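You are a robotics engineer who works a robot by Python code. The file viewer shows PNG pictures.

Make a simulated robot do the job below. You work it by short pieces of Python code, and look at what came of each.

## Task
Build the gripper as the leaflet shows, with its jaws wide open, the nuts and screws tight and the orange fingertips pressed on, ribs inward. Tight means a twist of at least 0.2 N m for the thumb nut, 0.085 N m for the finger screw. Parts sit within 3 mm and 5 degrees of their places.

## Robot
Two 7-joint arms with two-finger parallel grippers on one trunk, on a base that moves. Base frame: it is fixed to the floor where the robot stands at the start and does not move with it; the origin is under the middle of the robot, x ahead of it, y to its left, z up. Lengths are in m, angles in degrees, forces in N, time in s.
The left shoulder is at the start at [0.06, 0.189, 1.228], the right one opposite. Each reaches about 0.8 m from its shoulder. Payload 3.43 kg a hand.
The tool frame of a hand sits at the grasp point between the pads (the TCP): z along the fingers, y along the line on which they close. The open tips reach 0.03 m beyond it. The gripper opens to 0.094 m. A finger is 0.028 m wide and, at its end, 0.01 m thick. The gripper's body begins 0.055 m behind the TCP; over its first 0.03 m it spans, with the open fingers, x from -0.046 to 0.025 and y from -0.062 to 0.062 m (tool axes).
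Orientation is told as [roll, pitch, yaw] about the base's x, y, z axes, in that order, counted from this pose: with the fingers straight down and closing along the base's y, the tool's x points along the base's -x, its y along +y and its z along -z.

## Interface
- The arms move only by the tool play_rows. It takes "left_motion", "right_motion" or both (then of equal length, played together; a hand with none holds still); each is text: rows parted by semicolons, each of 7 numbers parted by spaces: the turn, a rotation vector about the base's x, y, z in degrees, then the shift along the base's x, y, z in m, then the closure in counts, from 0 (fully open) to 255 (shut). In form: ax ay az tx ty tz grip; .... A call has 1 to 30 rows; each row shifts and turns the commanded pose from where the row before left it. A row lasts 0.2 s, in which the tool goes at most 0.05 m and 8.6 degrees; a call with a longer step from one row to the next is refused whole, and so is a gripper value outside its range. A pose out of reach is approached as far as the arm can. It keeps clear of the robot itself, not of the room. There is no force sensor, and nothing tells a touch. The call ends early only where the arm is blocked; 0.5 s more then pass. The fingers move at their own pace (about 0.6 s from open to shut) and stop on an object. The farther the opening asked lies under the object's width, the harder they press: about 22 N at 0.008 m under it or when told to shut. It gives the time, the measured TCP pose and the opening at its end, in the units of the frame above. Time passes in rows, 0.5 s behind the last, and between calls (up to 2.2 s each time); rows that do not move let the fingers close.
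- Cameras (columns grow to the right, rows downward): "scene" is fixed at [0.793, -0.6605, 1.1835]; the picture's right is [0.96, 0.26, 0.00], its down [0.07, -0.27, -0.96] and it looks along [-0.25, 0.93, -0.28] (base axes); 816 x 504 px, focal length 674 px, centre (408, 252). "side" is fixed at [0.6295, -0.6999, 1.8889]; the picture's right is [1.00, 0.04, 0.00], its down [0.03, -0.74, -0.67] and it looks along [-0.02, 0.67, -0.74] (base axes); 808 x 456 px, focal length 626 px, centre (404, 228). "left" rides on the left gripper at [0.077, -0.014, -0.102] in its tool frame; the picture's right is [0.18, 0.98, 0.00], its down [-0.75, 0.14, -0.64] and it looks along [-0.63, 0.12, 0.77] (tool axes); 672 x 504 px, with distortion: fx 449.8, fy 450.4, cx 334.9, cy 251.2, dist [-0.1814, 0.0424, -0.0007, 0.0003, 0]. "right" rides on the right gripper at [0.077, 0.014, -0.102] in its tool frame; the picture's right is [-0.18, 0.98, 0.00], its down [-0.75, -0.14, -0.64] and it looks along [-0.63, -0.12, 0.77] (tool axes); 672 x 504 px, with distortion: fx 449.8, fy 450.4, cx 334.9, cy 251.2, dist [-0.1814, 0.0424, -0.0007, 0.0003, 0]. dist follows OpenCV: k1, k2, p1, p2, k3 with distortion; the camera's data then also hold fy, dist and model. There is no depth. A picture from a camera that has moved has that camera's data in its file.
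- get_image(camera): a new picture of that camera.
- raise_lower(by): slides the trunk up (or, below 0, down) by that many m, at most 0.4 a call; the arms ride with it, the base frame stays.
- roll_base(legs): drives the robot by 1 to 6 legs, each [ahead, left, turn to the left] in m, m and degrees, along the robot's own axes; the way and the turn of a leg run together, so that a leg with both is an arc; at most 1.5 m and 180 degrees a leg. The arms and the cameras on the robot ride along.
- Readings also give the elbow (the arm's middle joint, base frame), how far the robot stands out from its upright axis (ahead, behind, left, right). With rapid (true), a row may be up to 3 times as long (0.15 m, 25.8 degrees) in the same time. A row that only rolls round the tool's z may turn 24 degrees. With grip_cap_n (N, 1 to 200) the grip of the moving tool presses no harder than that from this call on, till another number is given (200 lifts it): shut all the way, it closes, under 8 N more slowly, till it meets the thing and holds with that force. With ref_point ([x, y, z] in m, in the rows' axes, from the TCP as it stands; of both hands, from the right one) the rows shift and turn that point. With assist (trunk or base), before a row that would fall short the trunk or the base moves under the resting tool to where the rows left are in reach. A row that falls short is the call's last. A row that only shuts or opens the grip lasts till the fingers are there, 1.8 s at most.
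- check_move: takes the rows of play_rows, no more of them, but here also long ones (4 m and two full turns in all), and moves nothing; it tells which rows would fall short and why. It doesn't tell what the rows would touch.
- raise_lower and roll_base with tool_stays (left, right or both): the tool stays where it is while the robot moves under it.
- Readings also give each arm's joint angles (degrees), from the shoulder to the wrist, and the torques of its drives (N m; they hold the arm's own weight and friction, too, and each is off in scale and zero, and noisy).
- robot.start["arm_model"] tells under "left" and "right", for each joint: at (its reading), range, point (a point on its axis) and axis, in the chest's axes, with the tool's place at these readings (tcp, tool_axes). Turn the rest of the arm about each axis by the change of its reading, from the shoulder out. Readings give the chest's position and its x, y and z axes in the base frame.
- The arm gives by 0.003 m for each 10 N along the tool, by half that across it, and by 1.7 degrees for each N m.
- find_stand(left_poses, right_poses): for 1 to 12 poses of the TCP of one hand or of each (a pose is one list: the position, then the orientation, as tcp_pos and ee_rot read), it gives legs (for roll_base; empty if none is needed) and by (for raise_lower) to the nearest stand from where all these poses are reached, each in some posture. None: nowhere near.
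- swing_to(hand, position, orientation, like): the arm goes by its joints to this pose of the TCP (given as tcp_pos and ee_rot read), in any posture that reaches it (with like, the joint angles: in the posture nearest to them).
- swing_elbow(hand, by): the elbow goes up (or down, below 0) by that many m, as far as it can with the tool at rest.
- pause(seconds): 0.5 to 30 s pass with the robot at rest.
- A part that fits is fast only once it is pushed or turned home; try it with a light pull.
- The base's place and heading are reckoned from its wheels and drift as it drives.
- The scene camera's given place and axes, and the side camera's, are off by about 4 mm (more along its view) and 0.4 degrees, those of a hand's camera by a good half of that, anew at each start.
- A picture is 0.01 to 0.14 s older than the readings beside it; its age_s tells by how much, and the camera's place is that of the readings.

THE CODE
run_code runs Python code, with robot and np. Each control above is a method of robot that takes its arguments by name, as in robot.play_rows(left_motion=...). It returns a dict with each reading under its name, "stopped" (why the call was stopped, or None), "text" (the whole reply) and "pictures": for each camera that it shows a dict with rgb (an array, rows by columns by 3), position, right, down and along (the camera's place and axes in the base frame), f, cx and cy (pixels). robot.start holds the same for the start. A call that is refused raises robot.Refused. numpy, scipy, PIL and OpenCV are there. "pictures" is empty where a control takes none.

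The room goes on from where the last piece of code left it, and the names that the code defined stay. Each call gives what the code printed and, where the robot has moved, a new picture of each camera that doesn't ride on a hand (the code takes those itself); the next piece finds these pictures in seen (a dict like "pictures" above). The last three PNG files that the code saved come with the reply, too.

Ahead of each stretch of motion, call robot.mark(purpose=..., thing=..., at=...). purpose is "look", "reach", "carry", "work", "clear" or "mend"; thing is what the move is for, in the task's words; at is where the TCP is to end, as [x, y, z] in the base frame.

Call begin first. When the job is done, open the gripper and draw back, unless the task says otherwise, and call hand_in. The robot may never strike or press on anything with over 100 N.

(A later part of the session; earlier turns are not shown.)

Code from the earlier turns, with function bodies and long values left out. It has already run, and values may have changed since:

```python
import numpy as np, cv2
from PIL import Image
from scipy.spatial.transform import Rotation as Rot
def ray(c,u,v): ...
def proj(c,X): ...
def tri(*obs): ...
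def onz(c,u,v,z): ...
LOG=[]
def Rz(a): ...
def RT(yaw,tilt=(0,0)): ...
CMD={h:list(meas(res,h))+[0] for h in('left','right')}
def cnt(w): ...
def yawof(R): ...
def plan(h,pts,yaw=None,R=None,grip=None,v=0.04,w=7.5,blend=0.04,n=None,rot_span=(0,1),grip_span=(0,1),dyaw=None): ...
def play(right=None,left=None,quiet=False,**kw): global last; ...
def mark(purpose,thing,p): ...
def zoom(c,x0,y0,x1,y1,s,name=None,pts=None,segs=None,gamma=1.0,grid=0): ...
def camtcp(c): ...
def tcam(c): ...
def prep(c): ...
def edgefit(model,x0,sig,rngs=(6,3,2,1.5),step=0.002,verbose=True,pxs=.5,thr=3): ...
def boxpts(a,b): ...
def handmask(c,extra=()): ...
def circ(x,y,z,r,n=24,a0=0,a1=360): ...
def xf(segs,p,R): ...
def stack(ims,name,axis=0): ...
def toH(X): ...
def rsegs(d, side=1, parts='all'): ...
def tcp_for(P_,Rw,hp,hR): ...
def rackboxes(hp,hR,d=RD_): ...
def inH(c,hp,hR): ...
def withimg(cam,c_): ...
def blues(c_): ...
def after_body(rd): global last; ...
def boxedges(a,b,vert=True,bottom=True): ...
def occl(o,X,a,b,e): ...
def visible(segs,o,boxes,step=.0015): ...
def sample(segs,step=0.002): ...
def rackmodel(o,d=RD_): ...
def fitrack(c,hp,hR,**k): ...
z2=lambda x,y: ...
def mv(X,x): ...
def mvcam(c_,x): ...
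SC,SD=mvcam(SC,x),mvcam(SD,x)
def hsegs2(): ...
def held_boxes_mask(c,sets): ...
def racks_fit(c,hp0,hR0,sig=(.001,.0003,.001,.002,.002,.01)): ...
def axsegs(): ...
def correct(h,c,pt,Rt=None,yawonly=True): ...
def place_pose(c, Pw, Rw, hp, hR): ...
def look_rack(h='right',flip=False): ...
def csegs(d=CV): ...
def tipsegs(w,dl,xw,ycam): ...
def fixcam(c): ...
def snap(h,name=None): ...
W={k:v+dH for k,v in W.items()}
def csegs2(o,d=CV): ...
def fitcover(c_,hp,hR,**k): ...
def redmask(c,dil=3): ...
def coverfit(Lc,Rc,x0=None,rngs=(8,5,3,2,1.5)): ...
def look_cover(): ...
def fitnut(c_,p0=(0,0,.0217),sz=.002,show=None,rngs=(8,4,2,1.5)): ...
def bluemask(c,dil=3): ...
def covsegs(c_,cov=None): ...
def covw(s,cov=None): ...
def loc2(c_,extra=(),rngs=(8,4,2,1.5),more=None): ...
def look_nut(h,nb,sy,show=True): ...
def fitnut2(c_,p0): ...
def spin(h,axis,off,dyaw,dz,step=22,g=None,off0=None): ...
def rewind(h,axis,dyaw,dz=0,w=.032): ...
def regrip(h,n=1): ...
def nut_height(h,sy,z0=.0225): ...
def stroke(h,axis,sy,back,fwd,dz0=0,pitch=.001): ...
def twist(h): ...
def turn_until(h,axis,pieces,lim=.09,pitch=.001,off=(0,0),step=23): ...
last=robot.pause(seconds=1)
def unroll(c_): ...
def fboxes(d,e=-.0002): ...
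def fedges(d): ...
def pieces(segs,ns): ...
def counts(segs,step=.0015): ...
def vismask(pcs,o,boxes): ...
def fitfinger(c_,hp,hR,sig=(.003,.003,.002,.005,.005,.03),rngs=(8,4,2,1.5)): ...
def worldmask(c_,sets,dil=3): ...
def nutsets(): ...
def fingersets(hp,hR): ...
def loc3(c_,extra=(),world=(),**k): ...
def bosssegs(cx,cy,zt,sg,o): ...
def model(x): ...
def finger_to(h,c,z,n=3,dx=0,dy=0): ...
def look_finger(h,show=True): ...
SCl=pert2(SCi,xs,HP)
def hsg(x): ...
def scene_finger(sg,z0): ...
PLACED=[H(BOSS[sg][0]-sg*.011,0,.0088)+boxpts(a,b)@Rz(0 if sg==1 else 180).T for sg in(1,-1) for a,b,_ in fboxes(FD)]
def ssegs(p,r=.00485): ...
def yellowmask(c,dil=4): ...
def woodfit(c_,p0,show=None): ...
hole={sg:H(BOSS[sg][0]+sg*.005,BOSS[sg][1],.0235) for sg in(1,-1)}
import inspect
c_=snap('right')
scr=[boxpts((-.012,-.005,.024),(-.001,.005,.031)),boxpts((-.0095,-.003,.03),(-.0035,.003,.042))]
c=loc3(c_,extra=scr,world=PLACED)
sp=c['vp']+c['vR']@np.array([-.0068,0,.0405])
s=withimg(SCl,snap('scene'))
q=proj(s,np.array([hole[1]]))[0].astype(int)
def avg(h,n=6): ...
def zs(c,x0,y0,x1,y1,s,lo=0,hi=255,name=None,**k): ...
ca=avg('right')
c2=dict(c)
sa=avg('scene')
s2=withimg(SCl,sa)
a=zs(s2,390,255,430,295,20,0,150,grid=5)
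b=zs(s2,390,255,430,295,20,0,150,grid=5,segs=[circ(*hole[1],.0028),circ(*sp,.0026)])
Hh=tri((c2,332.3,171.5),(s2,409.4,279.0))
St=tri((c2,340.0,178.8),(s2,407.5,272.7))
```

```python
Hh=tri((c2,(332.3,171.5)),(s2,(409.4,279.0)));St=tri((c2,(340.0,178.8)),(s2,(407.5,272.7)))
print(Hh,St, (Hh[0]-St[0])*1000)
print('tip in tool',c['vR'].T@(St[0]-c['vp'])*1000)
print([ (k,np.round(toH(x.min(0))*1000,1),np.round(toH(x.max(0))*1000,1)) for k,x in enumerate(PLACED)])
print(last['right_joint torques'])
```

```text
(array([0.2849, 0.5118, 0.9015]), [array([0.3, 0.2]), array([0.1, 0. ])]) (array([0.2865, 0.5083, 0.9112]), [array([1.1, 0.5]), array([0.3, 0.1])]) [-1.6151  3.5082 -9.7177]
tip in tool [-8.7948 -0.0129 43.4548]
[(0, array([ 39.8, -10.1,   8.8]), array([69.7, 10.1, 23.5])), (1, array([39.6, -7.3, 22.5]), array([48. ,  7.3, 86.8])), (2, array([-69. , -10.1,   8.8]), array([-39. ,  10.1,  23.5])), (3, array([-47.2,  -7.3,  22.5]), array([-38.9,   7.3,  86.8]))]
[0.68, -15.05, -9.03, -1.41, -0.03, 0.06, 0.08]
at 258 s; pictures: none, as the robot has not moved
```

```python
d=Hh[0]-St[0]
tgt=CMD['right'][0]+[d[0],d[1],-.0072]
mark('carry','finger screw',tgt+[0,0,-.008])
play(right=plan('right',[tgt],n=3))
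c_=avg('right',4);c=loc3(c_,extra=scr,world=PLACED);c['rgbf']=c_['rgbf']
sa=avg('scene',4);s2=withimg(SCl,sa);s2['rgbf']=sa['rgbf']
TIP=np.array([-.0087,0,.0433]);sp=c['vp']+c['vR']@TIP;print('tip',sp,(Hh[0]-sp)*1000)
a=zs(c,305,125,365,215,9,0,110,grid=10)
b=zs(c,305,125,365,215,9,0,110,grid=10,segs=[circ(*Hh[0],.0036),circ(*sp,.0026)])
stack([a,b],'a.png',1)
a=zs(s2,390,255,430,295,16,0,150,grid=5)
b=zs(s2,390,255,430,295,16,0,150,grid=5,segs=[circ(*Hh[0],.0028),circ(*sp,.0026)])
stack([a,b],'c.png',1)
```

```text
right cmd [0.2952 0.5145 0.9488] yaw 90.0 meas-cmd mm [-1.6 -0.3  0.8] deg [-0.2 -0.1 -0.3] open 0.0091 q [-22.0, 38.5, 15.7, 116.6, -0.7, 9.5, -67.8] tq [0.49, -14.78, -8.6, -1.42, -0.09, -0.07, 0.11] chestz 1.2263
n 53 of 300 rms px 0.18
loc shift mm [ 1.01  0.45 -0.67] deg [-0.   -0.05  0.03] sd [0.38 0.29 0.81] | tcp [0.2944 0.5128 0.9488] vis-cmd [-0.81 -1.72 -0.05] rot [-0.26 -0.12 -0.27]
tip [0.2858 0.5127 0.9054] [-0.8667 -0.8328 -3.953 ]
at 259 s; pictures: scene, side, a.png, c.png
```

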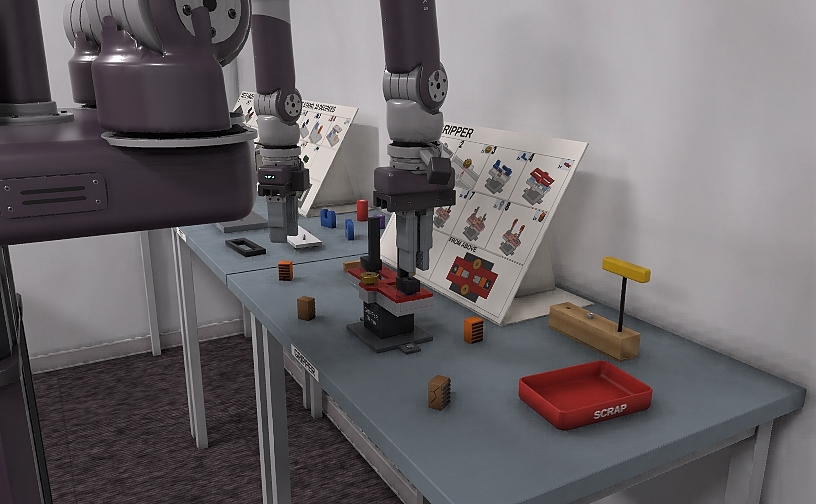

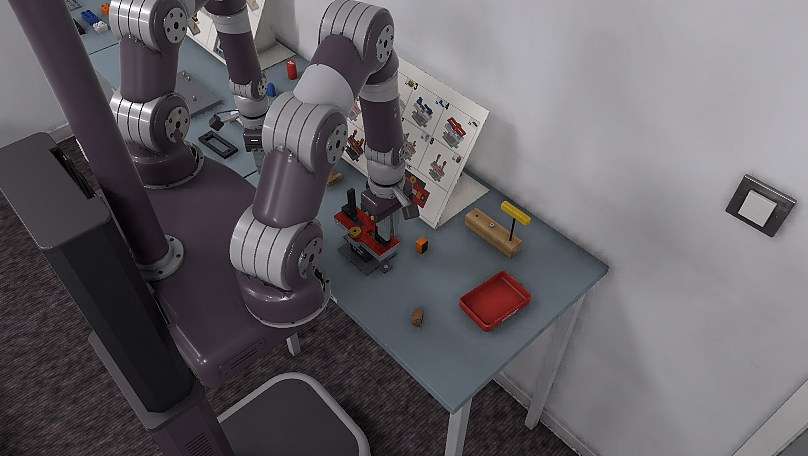

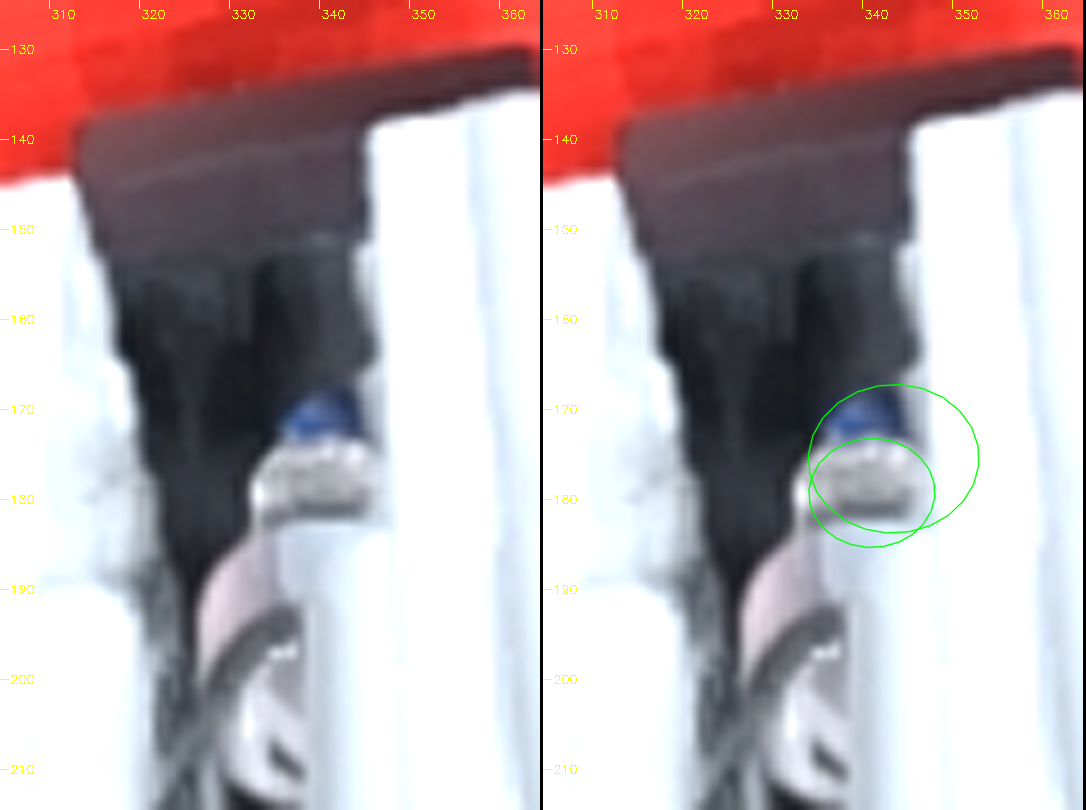

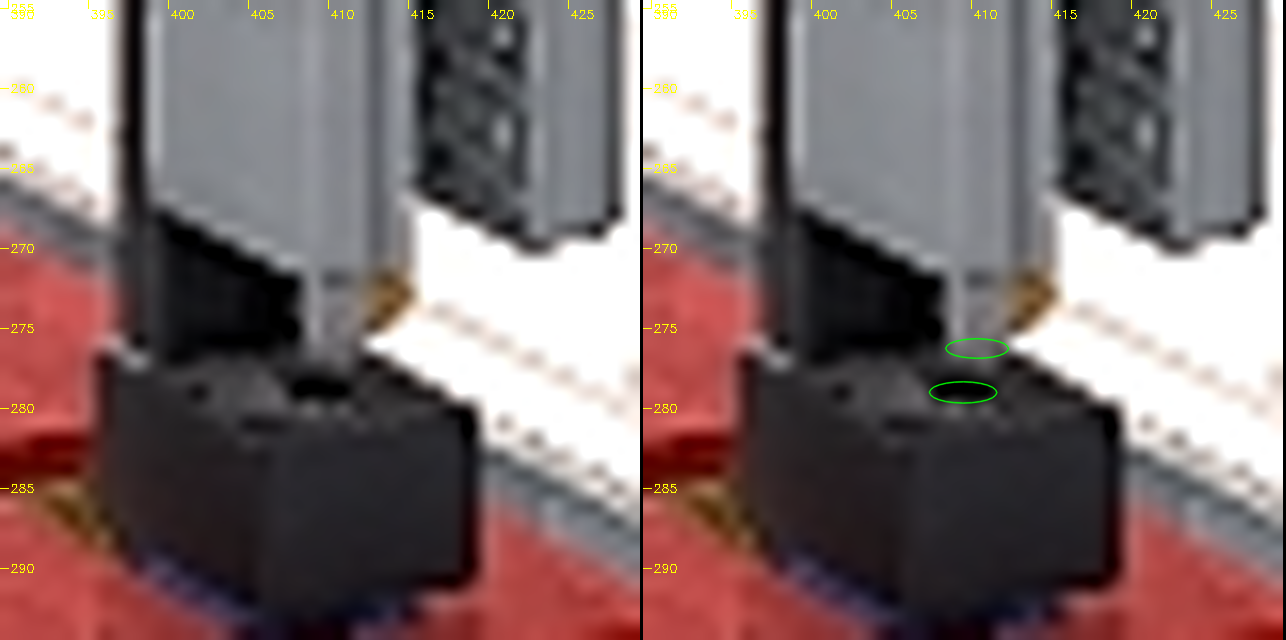

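```python
p0=CMD['right'][0].copy();R0=CMD['right'][1];g=CMD['right'][2]
sq=[(p0+[-.0007,-.0008,-.001],R0,g),(p0+[-.0007,-.0008,-.003],R0,g),(p0+[-.0007,-.0008,-.0055],R0,g),(p0+[-.0007,-.0008,-.0075],R0,g)]
play(right=sq)
def lookscrew(hp,side=1):
    global c,s2,sp
    c_=avg('right',4);c=loc3(c_,extra=scr,world=PLACED);c['rgbf']=c_['rgbf']
    sa=avg('scene',4);s2=withimg(SCl,sa);s2['rgbf']=sa['rgbf']
    sp=c['vp']+c['vR']@TIP;print('tip',sp,(hp-sp)*1000)
    a=zs(c,305,125,365,215,7,0,160,grid=10)
    b=zs(c,305,125,365,215,7,0,160,grid=10,segs=[circ(*hp,.0036),circ(*sp,.0026)])
    q=proj(s2,np.array([hp]))[0].astype(int)
    d=zs(s2,q[0]-20,q[1]-24,q[0]+20,q[1]+16,15,0,150,grid=5)
    stack([a,b,d],'a.png',1)
lookscrew(Hh[0])
```

```text
right cmd [0.2945 0.5137 0.9413] yaw 90.0 meas-cmd mm [-1.4 -3.   1.7] deg [-0.2 -0.2 -0.2] open 0.0092 q [-22.3, 39.5, 16.3, 116.1, -0.8, 8.3, -67.4] tq [0.22, -15.0, -8.58, -1.0, -0.07, -0.05, 0.1] chestz 1.2263
n 48 of 300 rms px 0.14
loc shift mm [ 0.67 -0.34  0.75] deg [-0.02 -0.02  0.  ] sd [0.32 0.26 0.61] | tcp [0.2934 0.5113 0.942 ] vis-cmd [-1.1  -2.43  0.66] rot [-0.28 -0.25 -0.24]
tip [0.2849 0.5111 0.8986] [0.0304 0.693  2.8593]
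at 260 s; pictures: scene, side, a.png
```

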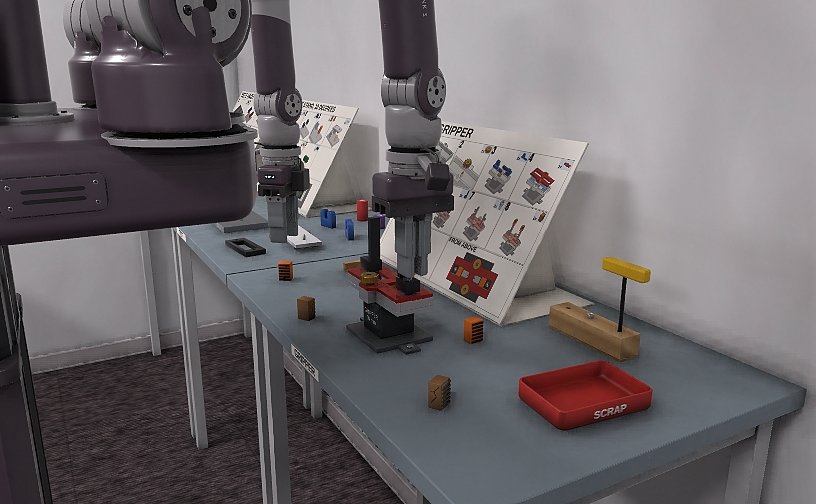

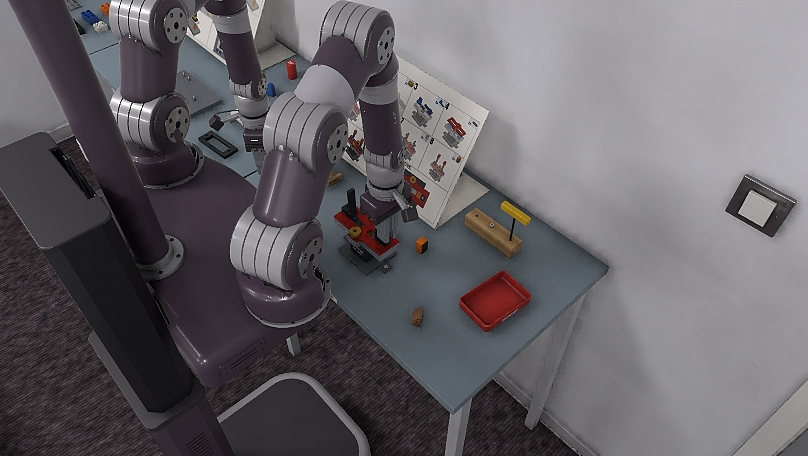

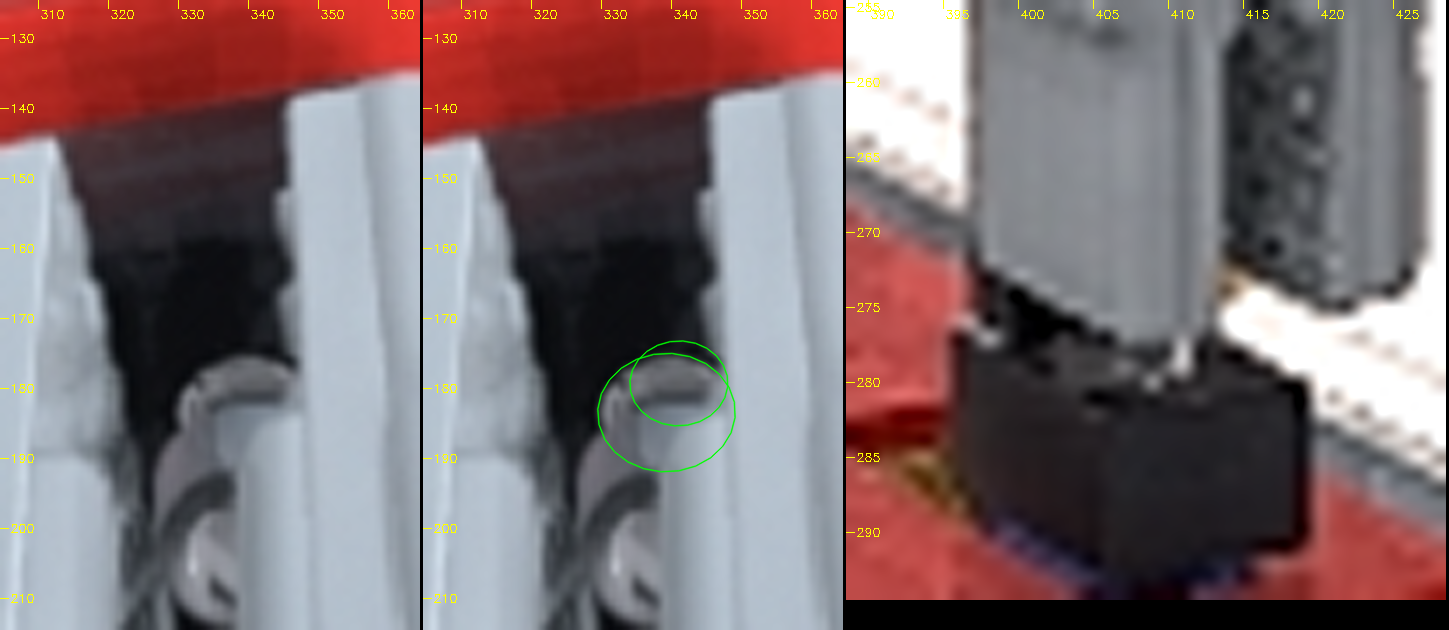

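```python
p0=CMD['right'][0].copy()
play(right=[(p0+[0,.0004,-.002],R0,g),(p0+[0,.0005,-.004],R0,g)])
lookscrew(Hh[0])
```

```text
right cmd [0.2945 0.5142 0.9373] yaw 90.0 meas-cmd mm [-0.8 -1.2  1.6] deg [-0.3 -0.2 -0.2] open 0.0088 q [-22.0, 40.1, 16.4, 115.7, -0.4, 8.0, -68.2] tq [1.6, -14.69, -8.85, -1.39, -0.08, -0.14, 0.1] chestz 1.2274
n 50 of 300 rms px 0.18
loc shift mm [0.53 0.82 0.89] deg [-0.02 -0.02 -0.01] sd [0.34 0.25 0.65] | tcp [0.2942 0.5119 0.9383] vis-cmd [-0.26 -2.34  0.99] rot [-0.32 -0.17 -0.2 ]
tip [0.2857 0.5117 0.895 ] [-0.7515  0.1428  6.5163]
at 261 s; pictures: scene, side, a.png
```

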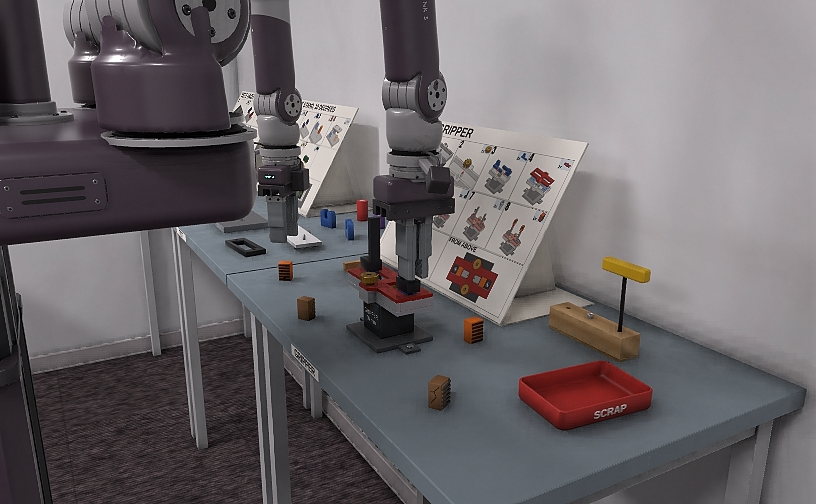

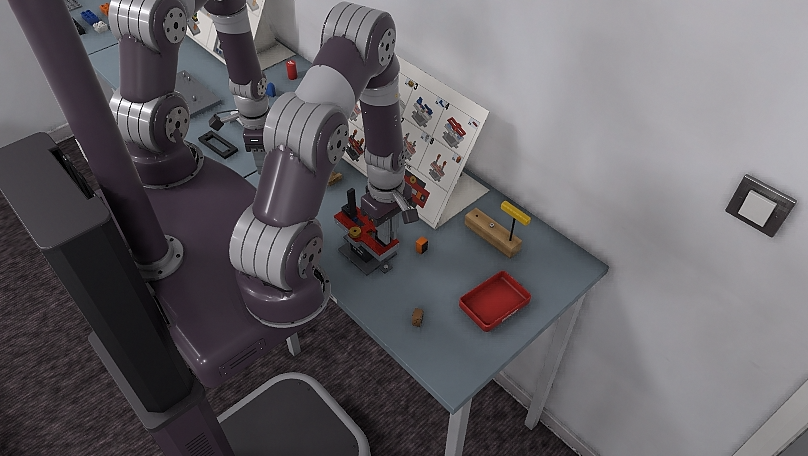

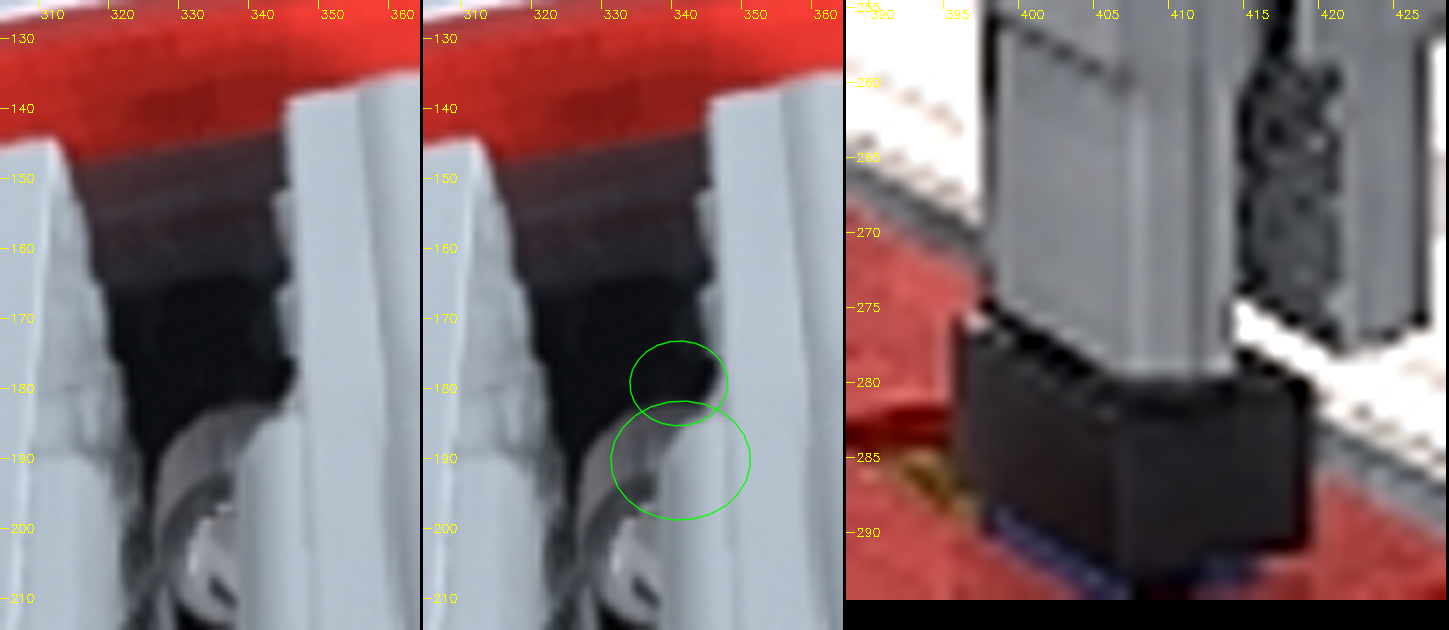

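```python
print(W)
p0=CMD['right'][0].copy()
mark('clear','finger screw',p0+[.008,0,.035])
R2=Rot.from_euler('y',-3,degrees=True).as_matrix()@RT(90)
G2=np.array([.008,0,.0255]);S2=np.array([.380,.752,.840])
hov=S2-R2@G2+[0,0,.024];print(hov)
play(right=[(p0,R0,cnt(.02))],quiet=True)
mark('reach','second finger screw',hov)
play(right=plan('right',[p0+[.004,0,.03],[.335,.60,.97],hov+[0,0,.03],hov],R=R2,grip=.022,blend=.03,rot_span=(.3,1)))
c_=avg('right',4);Image.fromarray(c_['rgb']).save('b.png')
sa=avg('scene',4);s2=withimg(SCl,sa);s2['rgbf']=sa['rgbf']
zs(s2,385,255,435,300,14,0,200,'a.png',grid=5)
```

```text
{'axle': array([0.2246, 0.511 , 0.8768]), 'studF': array([0.2247, 0.4808, 0.889 ]), 'studB': array([0.2265, 0.5393, 0.8897]), 'hFR': array([0.3008, 0.4836, 0.8791]), 'hBR': array([0.3006, 0.5383, 0.8793]), 'hFL': array([0.1486, 0.4837, 0.8771]), 'hBL': array([0.1485, 0.5389, 0.8779]), 'nutR': array([0.339 , 0.4209, 0.8149]), 'nutL': array([-0.0137,  0.4305,  0.8143]), 'gear': array([0.494 , 0.4951, 0.8123]), 'rackR': array([0.5696, 0.4161, 0.8316]), 'rackB': array([0.3213, 0.6973, 0.8321]), 'scr1': array([0.3347, 0.7494, 0.8411]), 'scr2': array([0.3796, 0.7494, 0.8409]), 'keyhole': array([0.4342, 0.7504, 0.8341]), 'keytop': array([0.4331, 0.7522, 0.9267]), 'fingR': array([0.5169, 0.7475, 0.8801]), 'fingL': array([0.0775, 0.4943, 0.8804]), 'tipR': array([0.3022, 0.6044, 0.8347]), 'tipL': array([-0.0908,  0.4685,  0.8339]), 'leafBR': array([0.2794, 0.6705, 0.803 ]), 'leafBL': array([-0.1441,  0.671 ,  0.8015]), 'tabcorner': array([0.6164, 0.879 , 0.7972]), 'baseFR': array([0.2726, 0.4681, 0.8024]), 'leafTL': array([-0.141 ,  0.8179,  1.0633]), 'leafTR': array([0.2795, 0.8214, 1.064 ]), 'wFR': array([0.4542, 0.7328, 0.8342]), 'wBR': array([0.4541, 0.7668, 0.8352]),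 'wFL': array([0.3146, 0.7327, 0.8338]), 'wFRb': array([0.4543, 0.7333, 0.8029])}
[0.3707 0.752  0.889 ]
right cmd [0.3707 0.752  0.889 ] yaw 90.0 meas-cmd mm [-1.4 -0.8  0.9] deg [-0.  -0.3 -0.1] open 0.022 q [-6.4, 80.3, -2.4, 54.6, -4.4, 47.8, -81.3] tq [0.23, -22.92, -12.39, -4.42, -0.15, -0.07, 0.14] chestz 1.2272
at 264 s; pictures: scene, side, b.png, a.png
```

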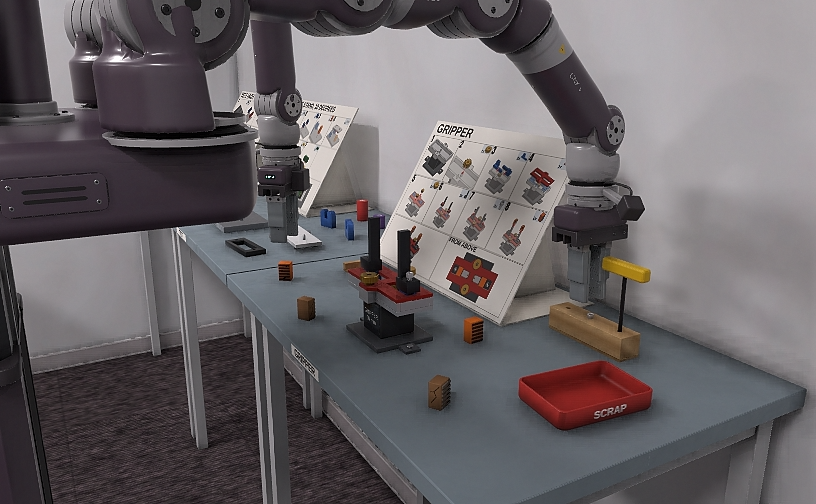

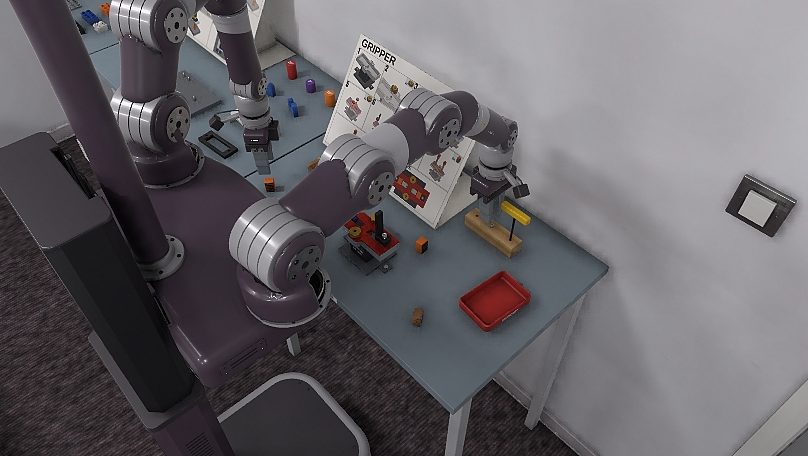

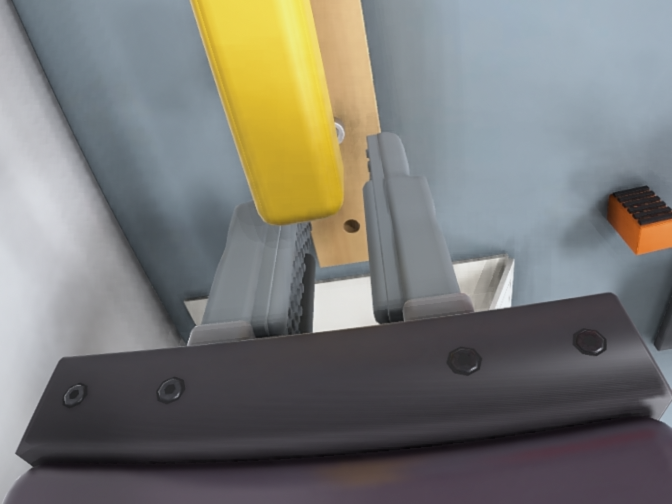

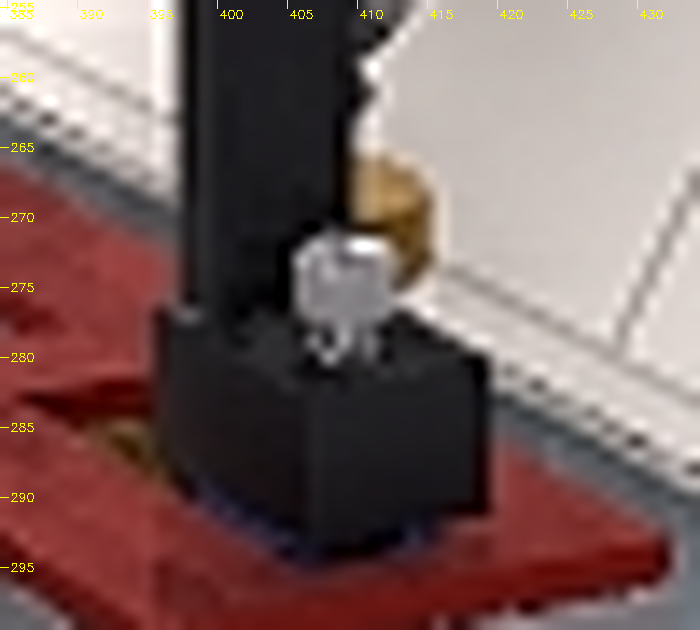

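```python
def woodfit2(c_,p0,extra=()):
    prep(c_);m=handmask(c_,extra)|yellowmask(c_)
    def sg(x):
        s=[np.array([[.002,-.017,0],[.13,-.017,0]]),np.array([[.002,.017,0],[.13,.017,0]]),np.array([[0,-.016,0],[0,.016,0]]),circ(.020,0,0,x[5],16),circ(.065,0,x[4],.00485,12,180,330)]
        return xf(s,x[:3],Rz(x[3]))
    x=edgefit(lambda x:[(c_,sg(x),m)],list(p0)+[0,.006,.0033],[.002,.002,.0015,.5,.0003,.0003],rngs=(6,3,1.5));p,R=camtcp(c_)
    print(x,edgefit.sd,'tips over wood',(p[2]-.03-x[2])*1e3,'scr2 in tool',R.T@(x[:3]+Rz(x[3])@[.065,0,x[4]]-p)*1e3)
    return x,zoom(c_,240,60,440,290,4,segs=sg(x))
x,a=woodfit2(c_,[.3146,.7497,.834])
stack([a,zoom(c_,240,60,440,290,4)],'a.png',1)
print(camtcp(c_)[0],CMD['right'][0])
t=tcam(c_)
for px in [(268,224),(335,212),(300,222)]:
    print(onz(c_,*px,.927),onz(c_,*px,.922))
```

```text
n 55 of 172 rms px 0.34
[ 0.3147  0.7505  0.835  -0.5183  0.006   0.0034] [0.0005 0.0002 0.0008 0.1641 0.0003 0.0001] tips over wood 25.109068840155512 scr2 in tool [ 7.5161 -0.217  49.6325]
[0.3694 0.7498 0.8901] [0.3707 0.752  0.889 ]
[0.398  0.7572 0.927 ] [0.395  0.7587 0.922 ]
[0.3983 0.7446 0.927 ] [0.3953 0.7452 0.922 ]
[0.3974 0.7513 0.927 ] [0.3943 0.7524 0.922 ]
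at 264 s; pictures: a.png
```

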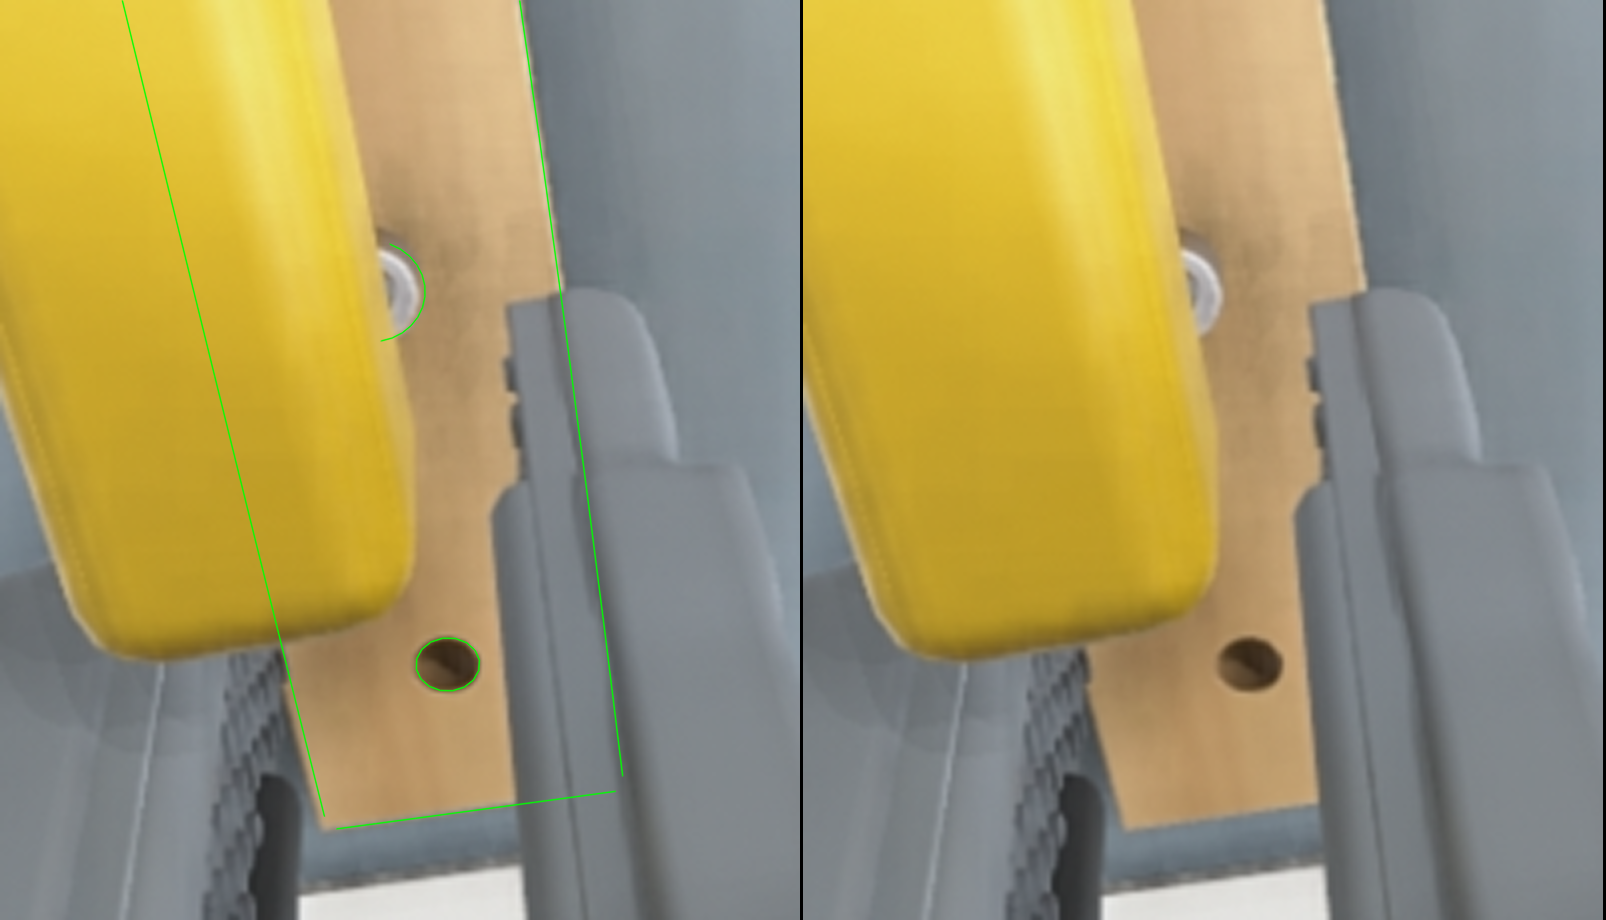

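```python
p0=CMD['right'][0].copy();tg=p0+[.0005,0,-.0235]
mark('reach','second finger screw',tg)
play(right=plan('right',[tg],n=4,grip=.018))
c_=avg('right',4);x,a=woodfit2(c_,x[:3])
sa=avg('scene',4);s2=withimg(SC,sa);s2['rgbf']=sa['rgbf']
stack([a,zs(s2,550,230,660,340,8,0,230,grid=10)],'a.png',1)
```

```text
right cmd [0.3712 0.752  0.8655] yaw 90.0 meas-cmd mm [-0.9 -0.2  0.5] deg [-0.3  -0.4  -0.12] open 0.0188 q [-6.4, 84.5, -2.6, 50.9, -4.5, 47.7, -81.2] tq [-0.22, -22.47, -12.51, -4.53, -0.11, -0.06, 0.13] chestz 1.2272
n 50 of 172 rms px 0.39
[ 0.3157  0.752   0.8353 -0.501   0.006   0.0034] [0.0006 0.0002 0.0008 0.1474 0.0003 0.0001] tips over wood 0.4897521626179291 scr2 in tool [ 8.5537 -1.1081 24.9926]
at 265 s; pictures: scene, side, a.png
```

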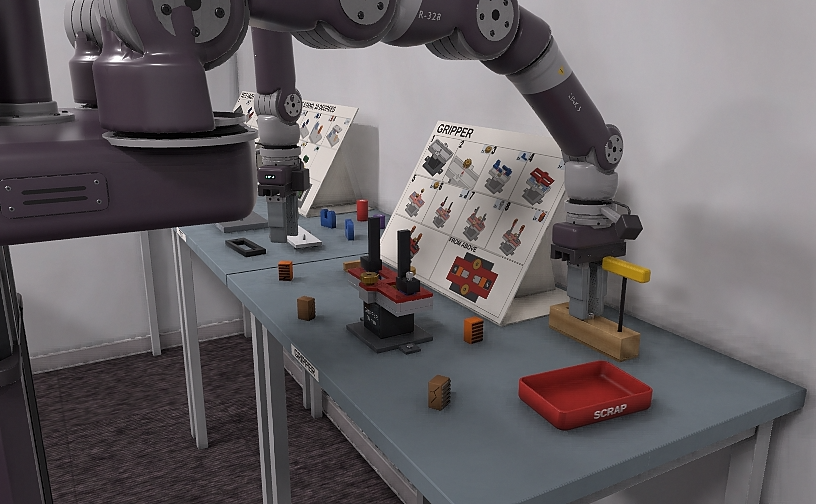

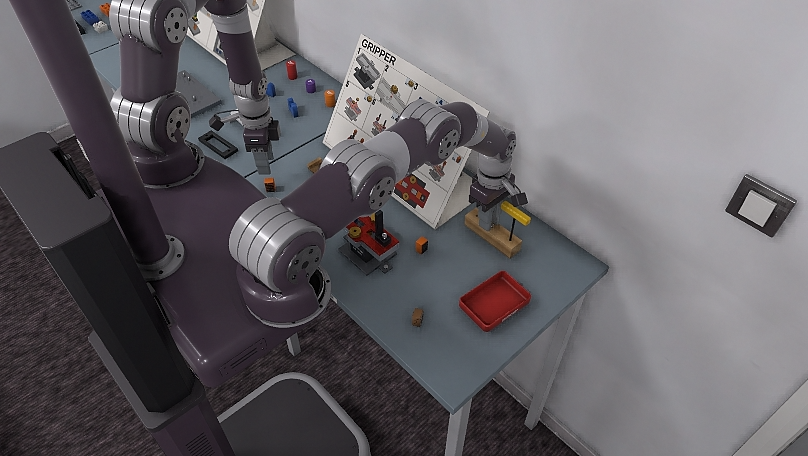

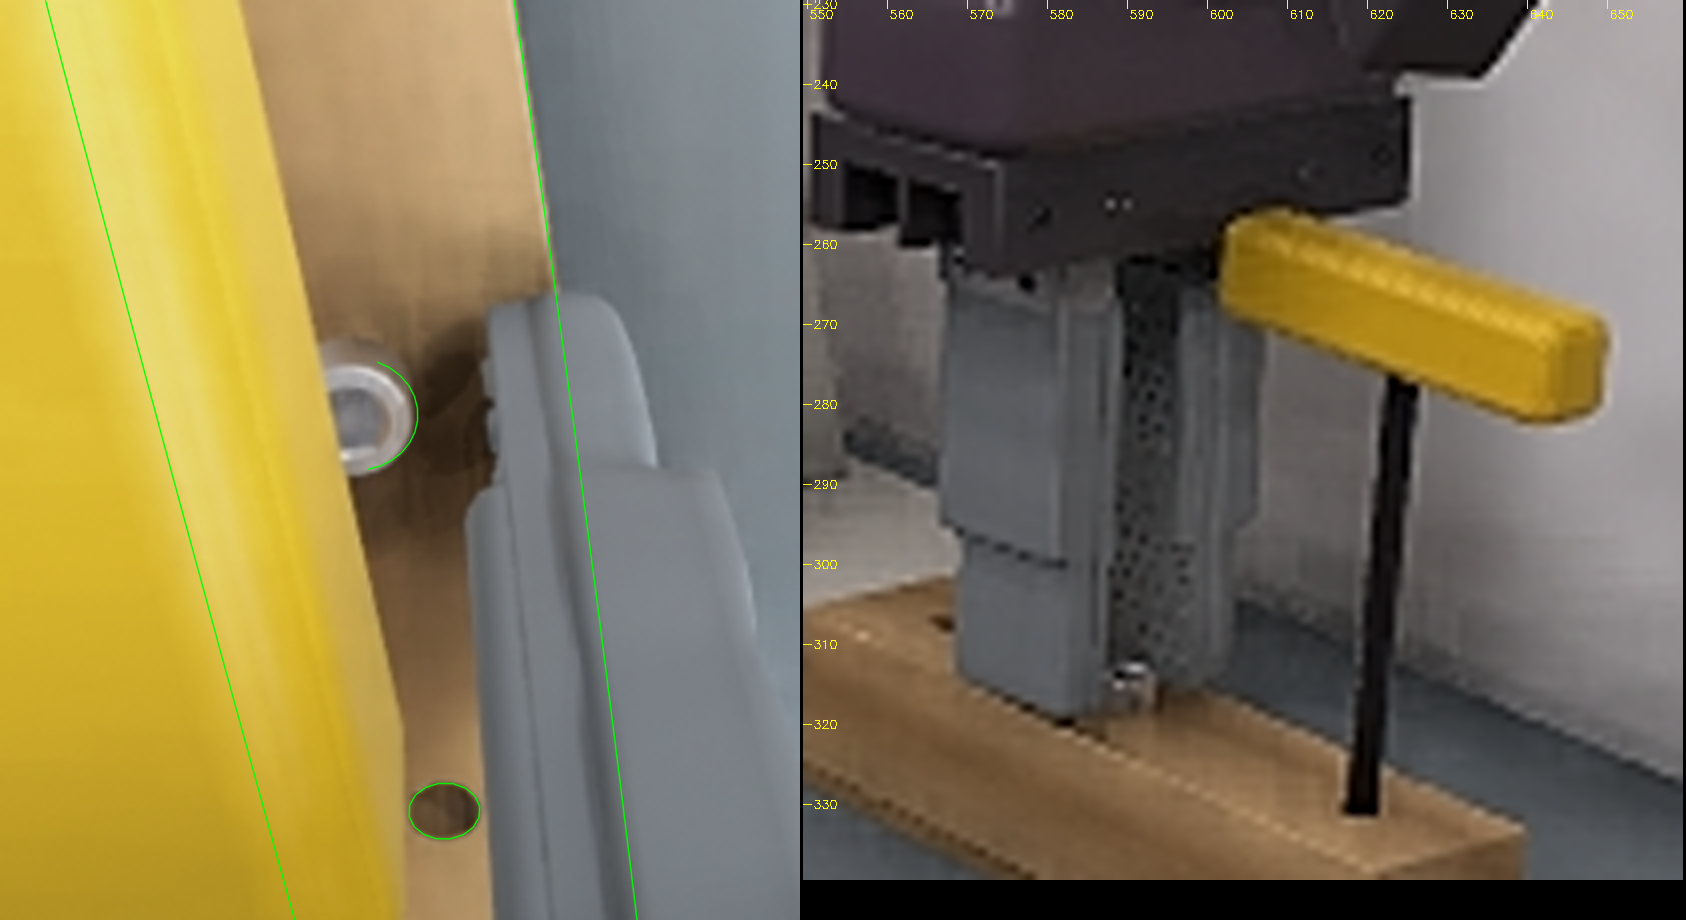

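```python
t=tcam(c_);o,d=ray(t,366,135);k=(.0094-o[1])/d[1];print('pad corner via y',(o+k*d)*1e3);k=(.030-o[2])/d[2];print('via z',(o+k*d)*1e3)
p0=CMD['right'][0].copy()+[.001,.0012,0];R0=CMD['right'][1]
mark('reach','second finger screw',p0)
play(right=[(p0,R0,CMD['right'][2]),(p0,R0,255)],grip_cap_n=10)
if .007<last['right_opening']<.011:
    mark('carry','second finger screw',p0+[0,0,.022])
    play(right=plan('right',[p0+[0,0,.022]],n=4))
c_=avg('right',4)
sa=avg('scene',4);s2=withimg(SC,sa);s2['rgbf']=sa['rgbf']
stack([zs(c_,290,100,390,210,8,grid=10),zs(s2,550,230,660,340,8,0,230,grid=10)],'a.png',1)
```

```text
pad corner via y [-75.7278   9.4    217.6112]
via z [13.7081 11.8708 30.    ]
right cmd [0.3722 0.7532 0.8655] yaw 90.0 meas-cmd mm [-0.6 -0.9 -0.6] deg [-0.1  -0.1  -0.21] open 0.0095 q [-6.2, 84.8, -2.7, 50.4, -4.1, 47.9, -81.7] tq [0.27, -22.21, -12.73, -4.84, -0.1, 0.0, 0.1] chestz 1.2272
right cmd [0.3722 0.7532 0.8875] yaw 90.0 meas-cmd mm [-0.9 -1.5 -0.1] deg [-0.  -0.1 -0.2] open 0.0095 q [-6.2, 81.0, -2.2, 53.6, -4.1, 48.1, -81.8] tq [0.33, -21.65, -12.96, -4.85, -0.09, 0.04, 0.09] chestz 1.2272
at 267 s; pictures: scene, side, a.png
```

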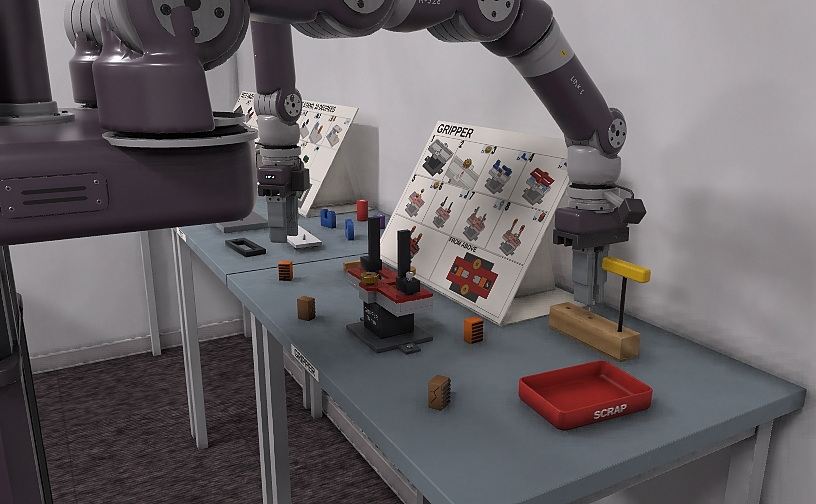

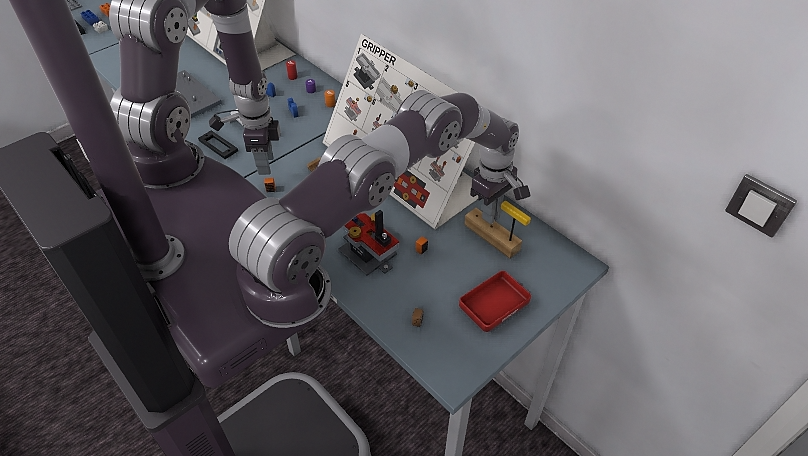

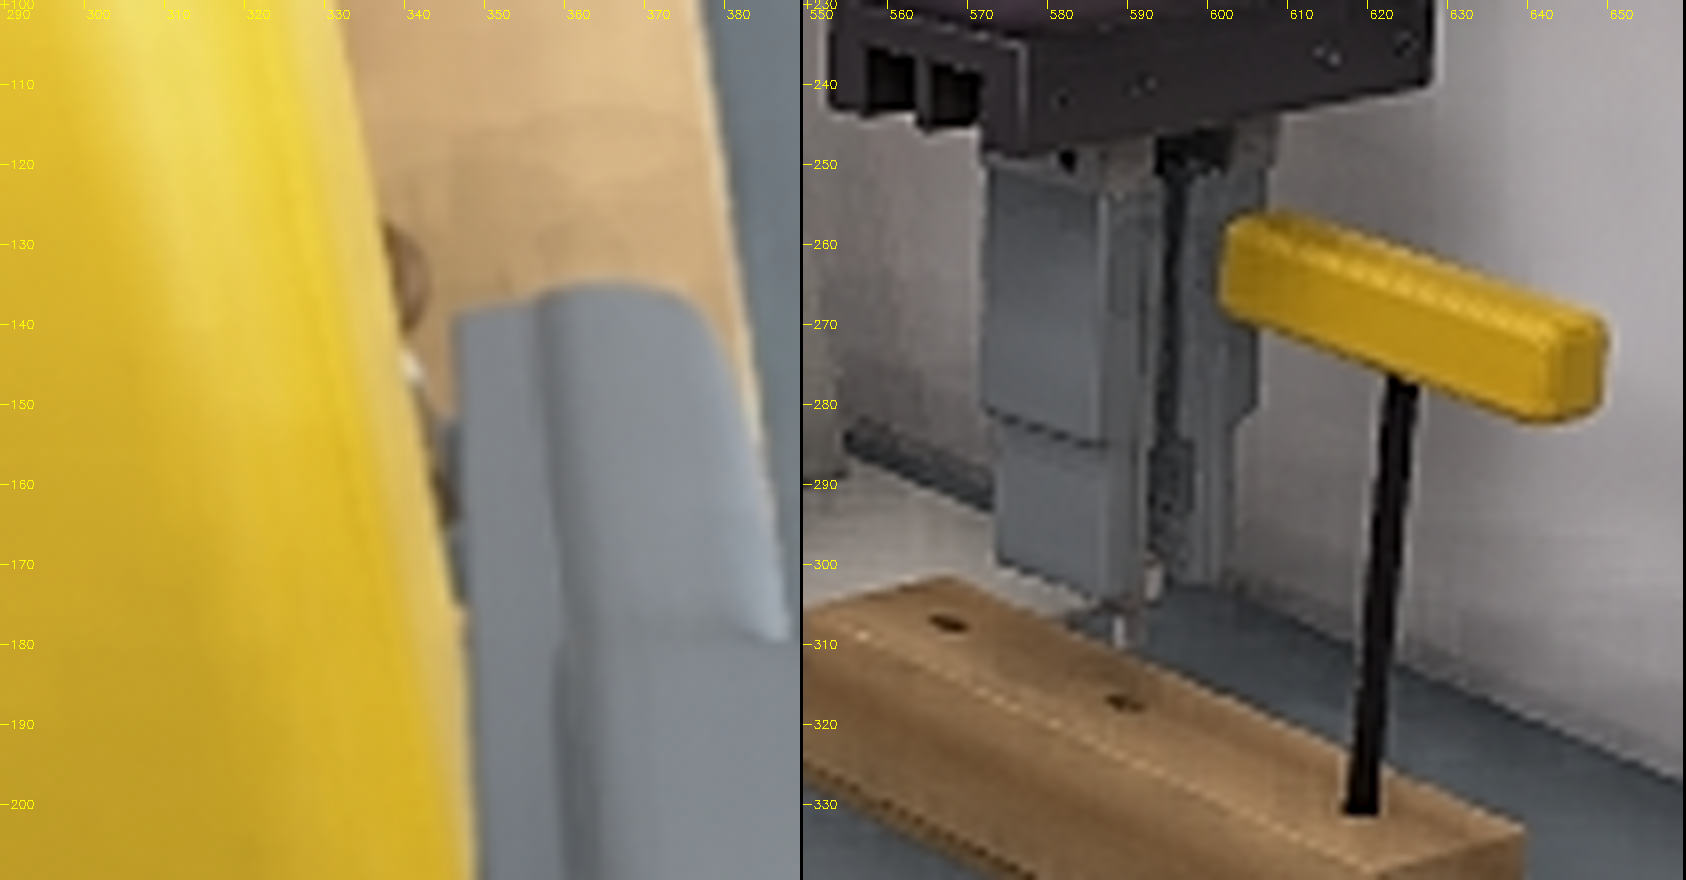

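```python
p0=CMD['right'][0].copy();tg=np.array([.156,.578,.962])
mark('carry','second finger screw',tg)
play(right=plan('right',[p0+[-.008,-.01,.035],[.33,.63,.965],tg],blend=.05))
scr2=[boxpts((.002,-.005,.024),(.014,.005,.032)),boxpts((.003,-.003,.03),(.011,.003,.045))]
c_=avg('right',4);c=loc3(c_,extra=scr2,world=PLACED);c['rgbf']=c_['rgbf']
sa=avg('scene',4);s2=withimg(SCl,sa);s2['rgbf']=sa['rgbf']
TIP2=np.array([.0067,0,.0435]);sp=c['vp']+c['vR']@TIP2
q=proj(s2,np.array([sp]))[0].astype(int);qh=proj(c,np.array([hole[-1]]))[0].astype(int)
stack([zs(c,305,115,365,195,10,0,255,grid=10,segs=[circ(*sp,.0026)]),zs(c,qh[0]-30,qh[1]-40,qh[0]+30,qh[1]+40,10,0,130,grid=10,segs=[circ(*hole[-1],.0036)]),zs(s2,q[0]-15,q[1]-25,q[0]+15,q[1]+15,20,0,255,grid=5,segs=[circ(*sp,.0026)])],'a.png',1)
Image.fromarray(c_['rgb']).save('b.png')
```

```text
right cmd [0.156 0.578 0.962] yaw 90.0 meas-cmd mm [ 0.6 -1.5  1.6] deg [-0.2  -0.3  -0.11] open 0.0095 q [-36.7, 50.9, 9.0, 87.9, -4.4, 34.2, -50.3] tq [-0.49, -18.54, -11.03, -3.47, -0.02, -0.04, 0.11] chestz 1.2304
n 51 of 300 rms px 0.25
loc shift mm [ 2.02  0.5  -0.01] deg [-0.04 -0.06 -0.05] sd [0.5  0.35 0.72] | tcp [0.1579 0.5769 0.9649] vis-cmd [ 1.94 -1.06  2.92] rot [-0.27 -0.24 -0.18]
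at 270 s; pictures: scene, side, a.png, b.png
```

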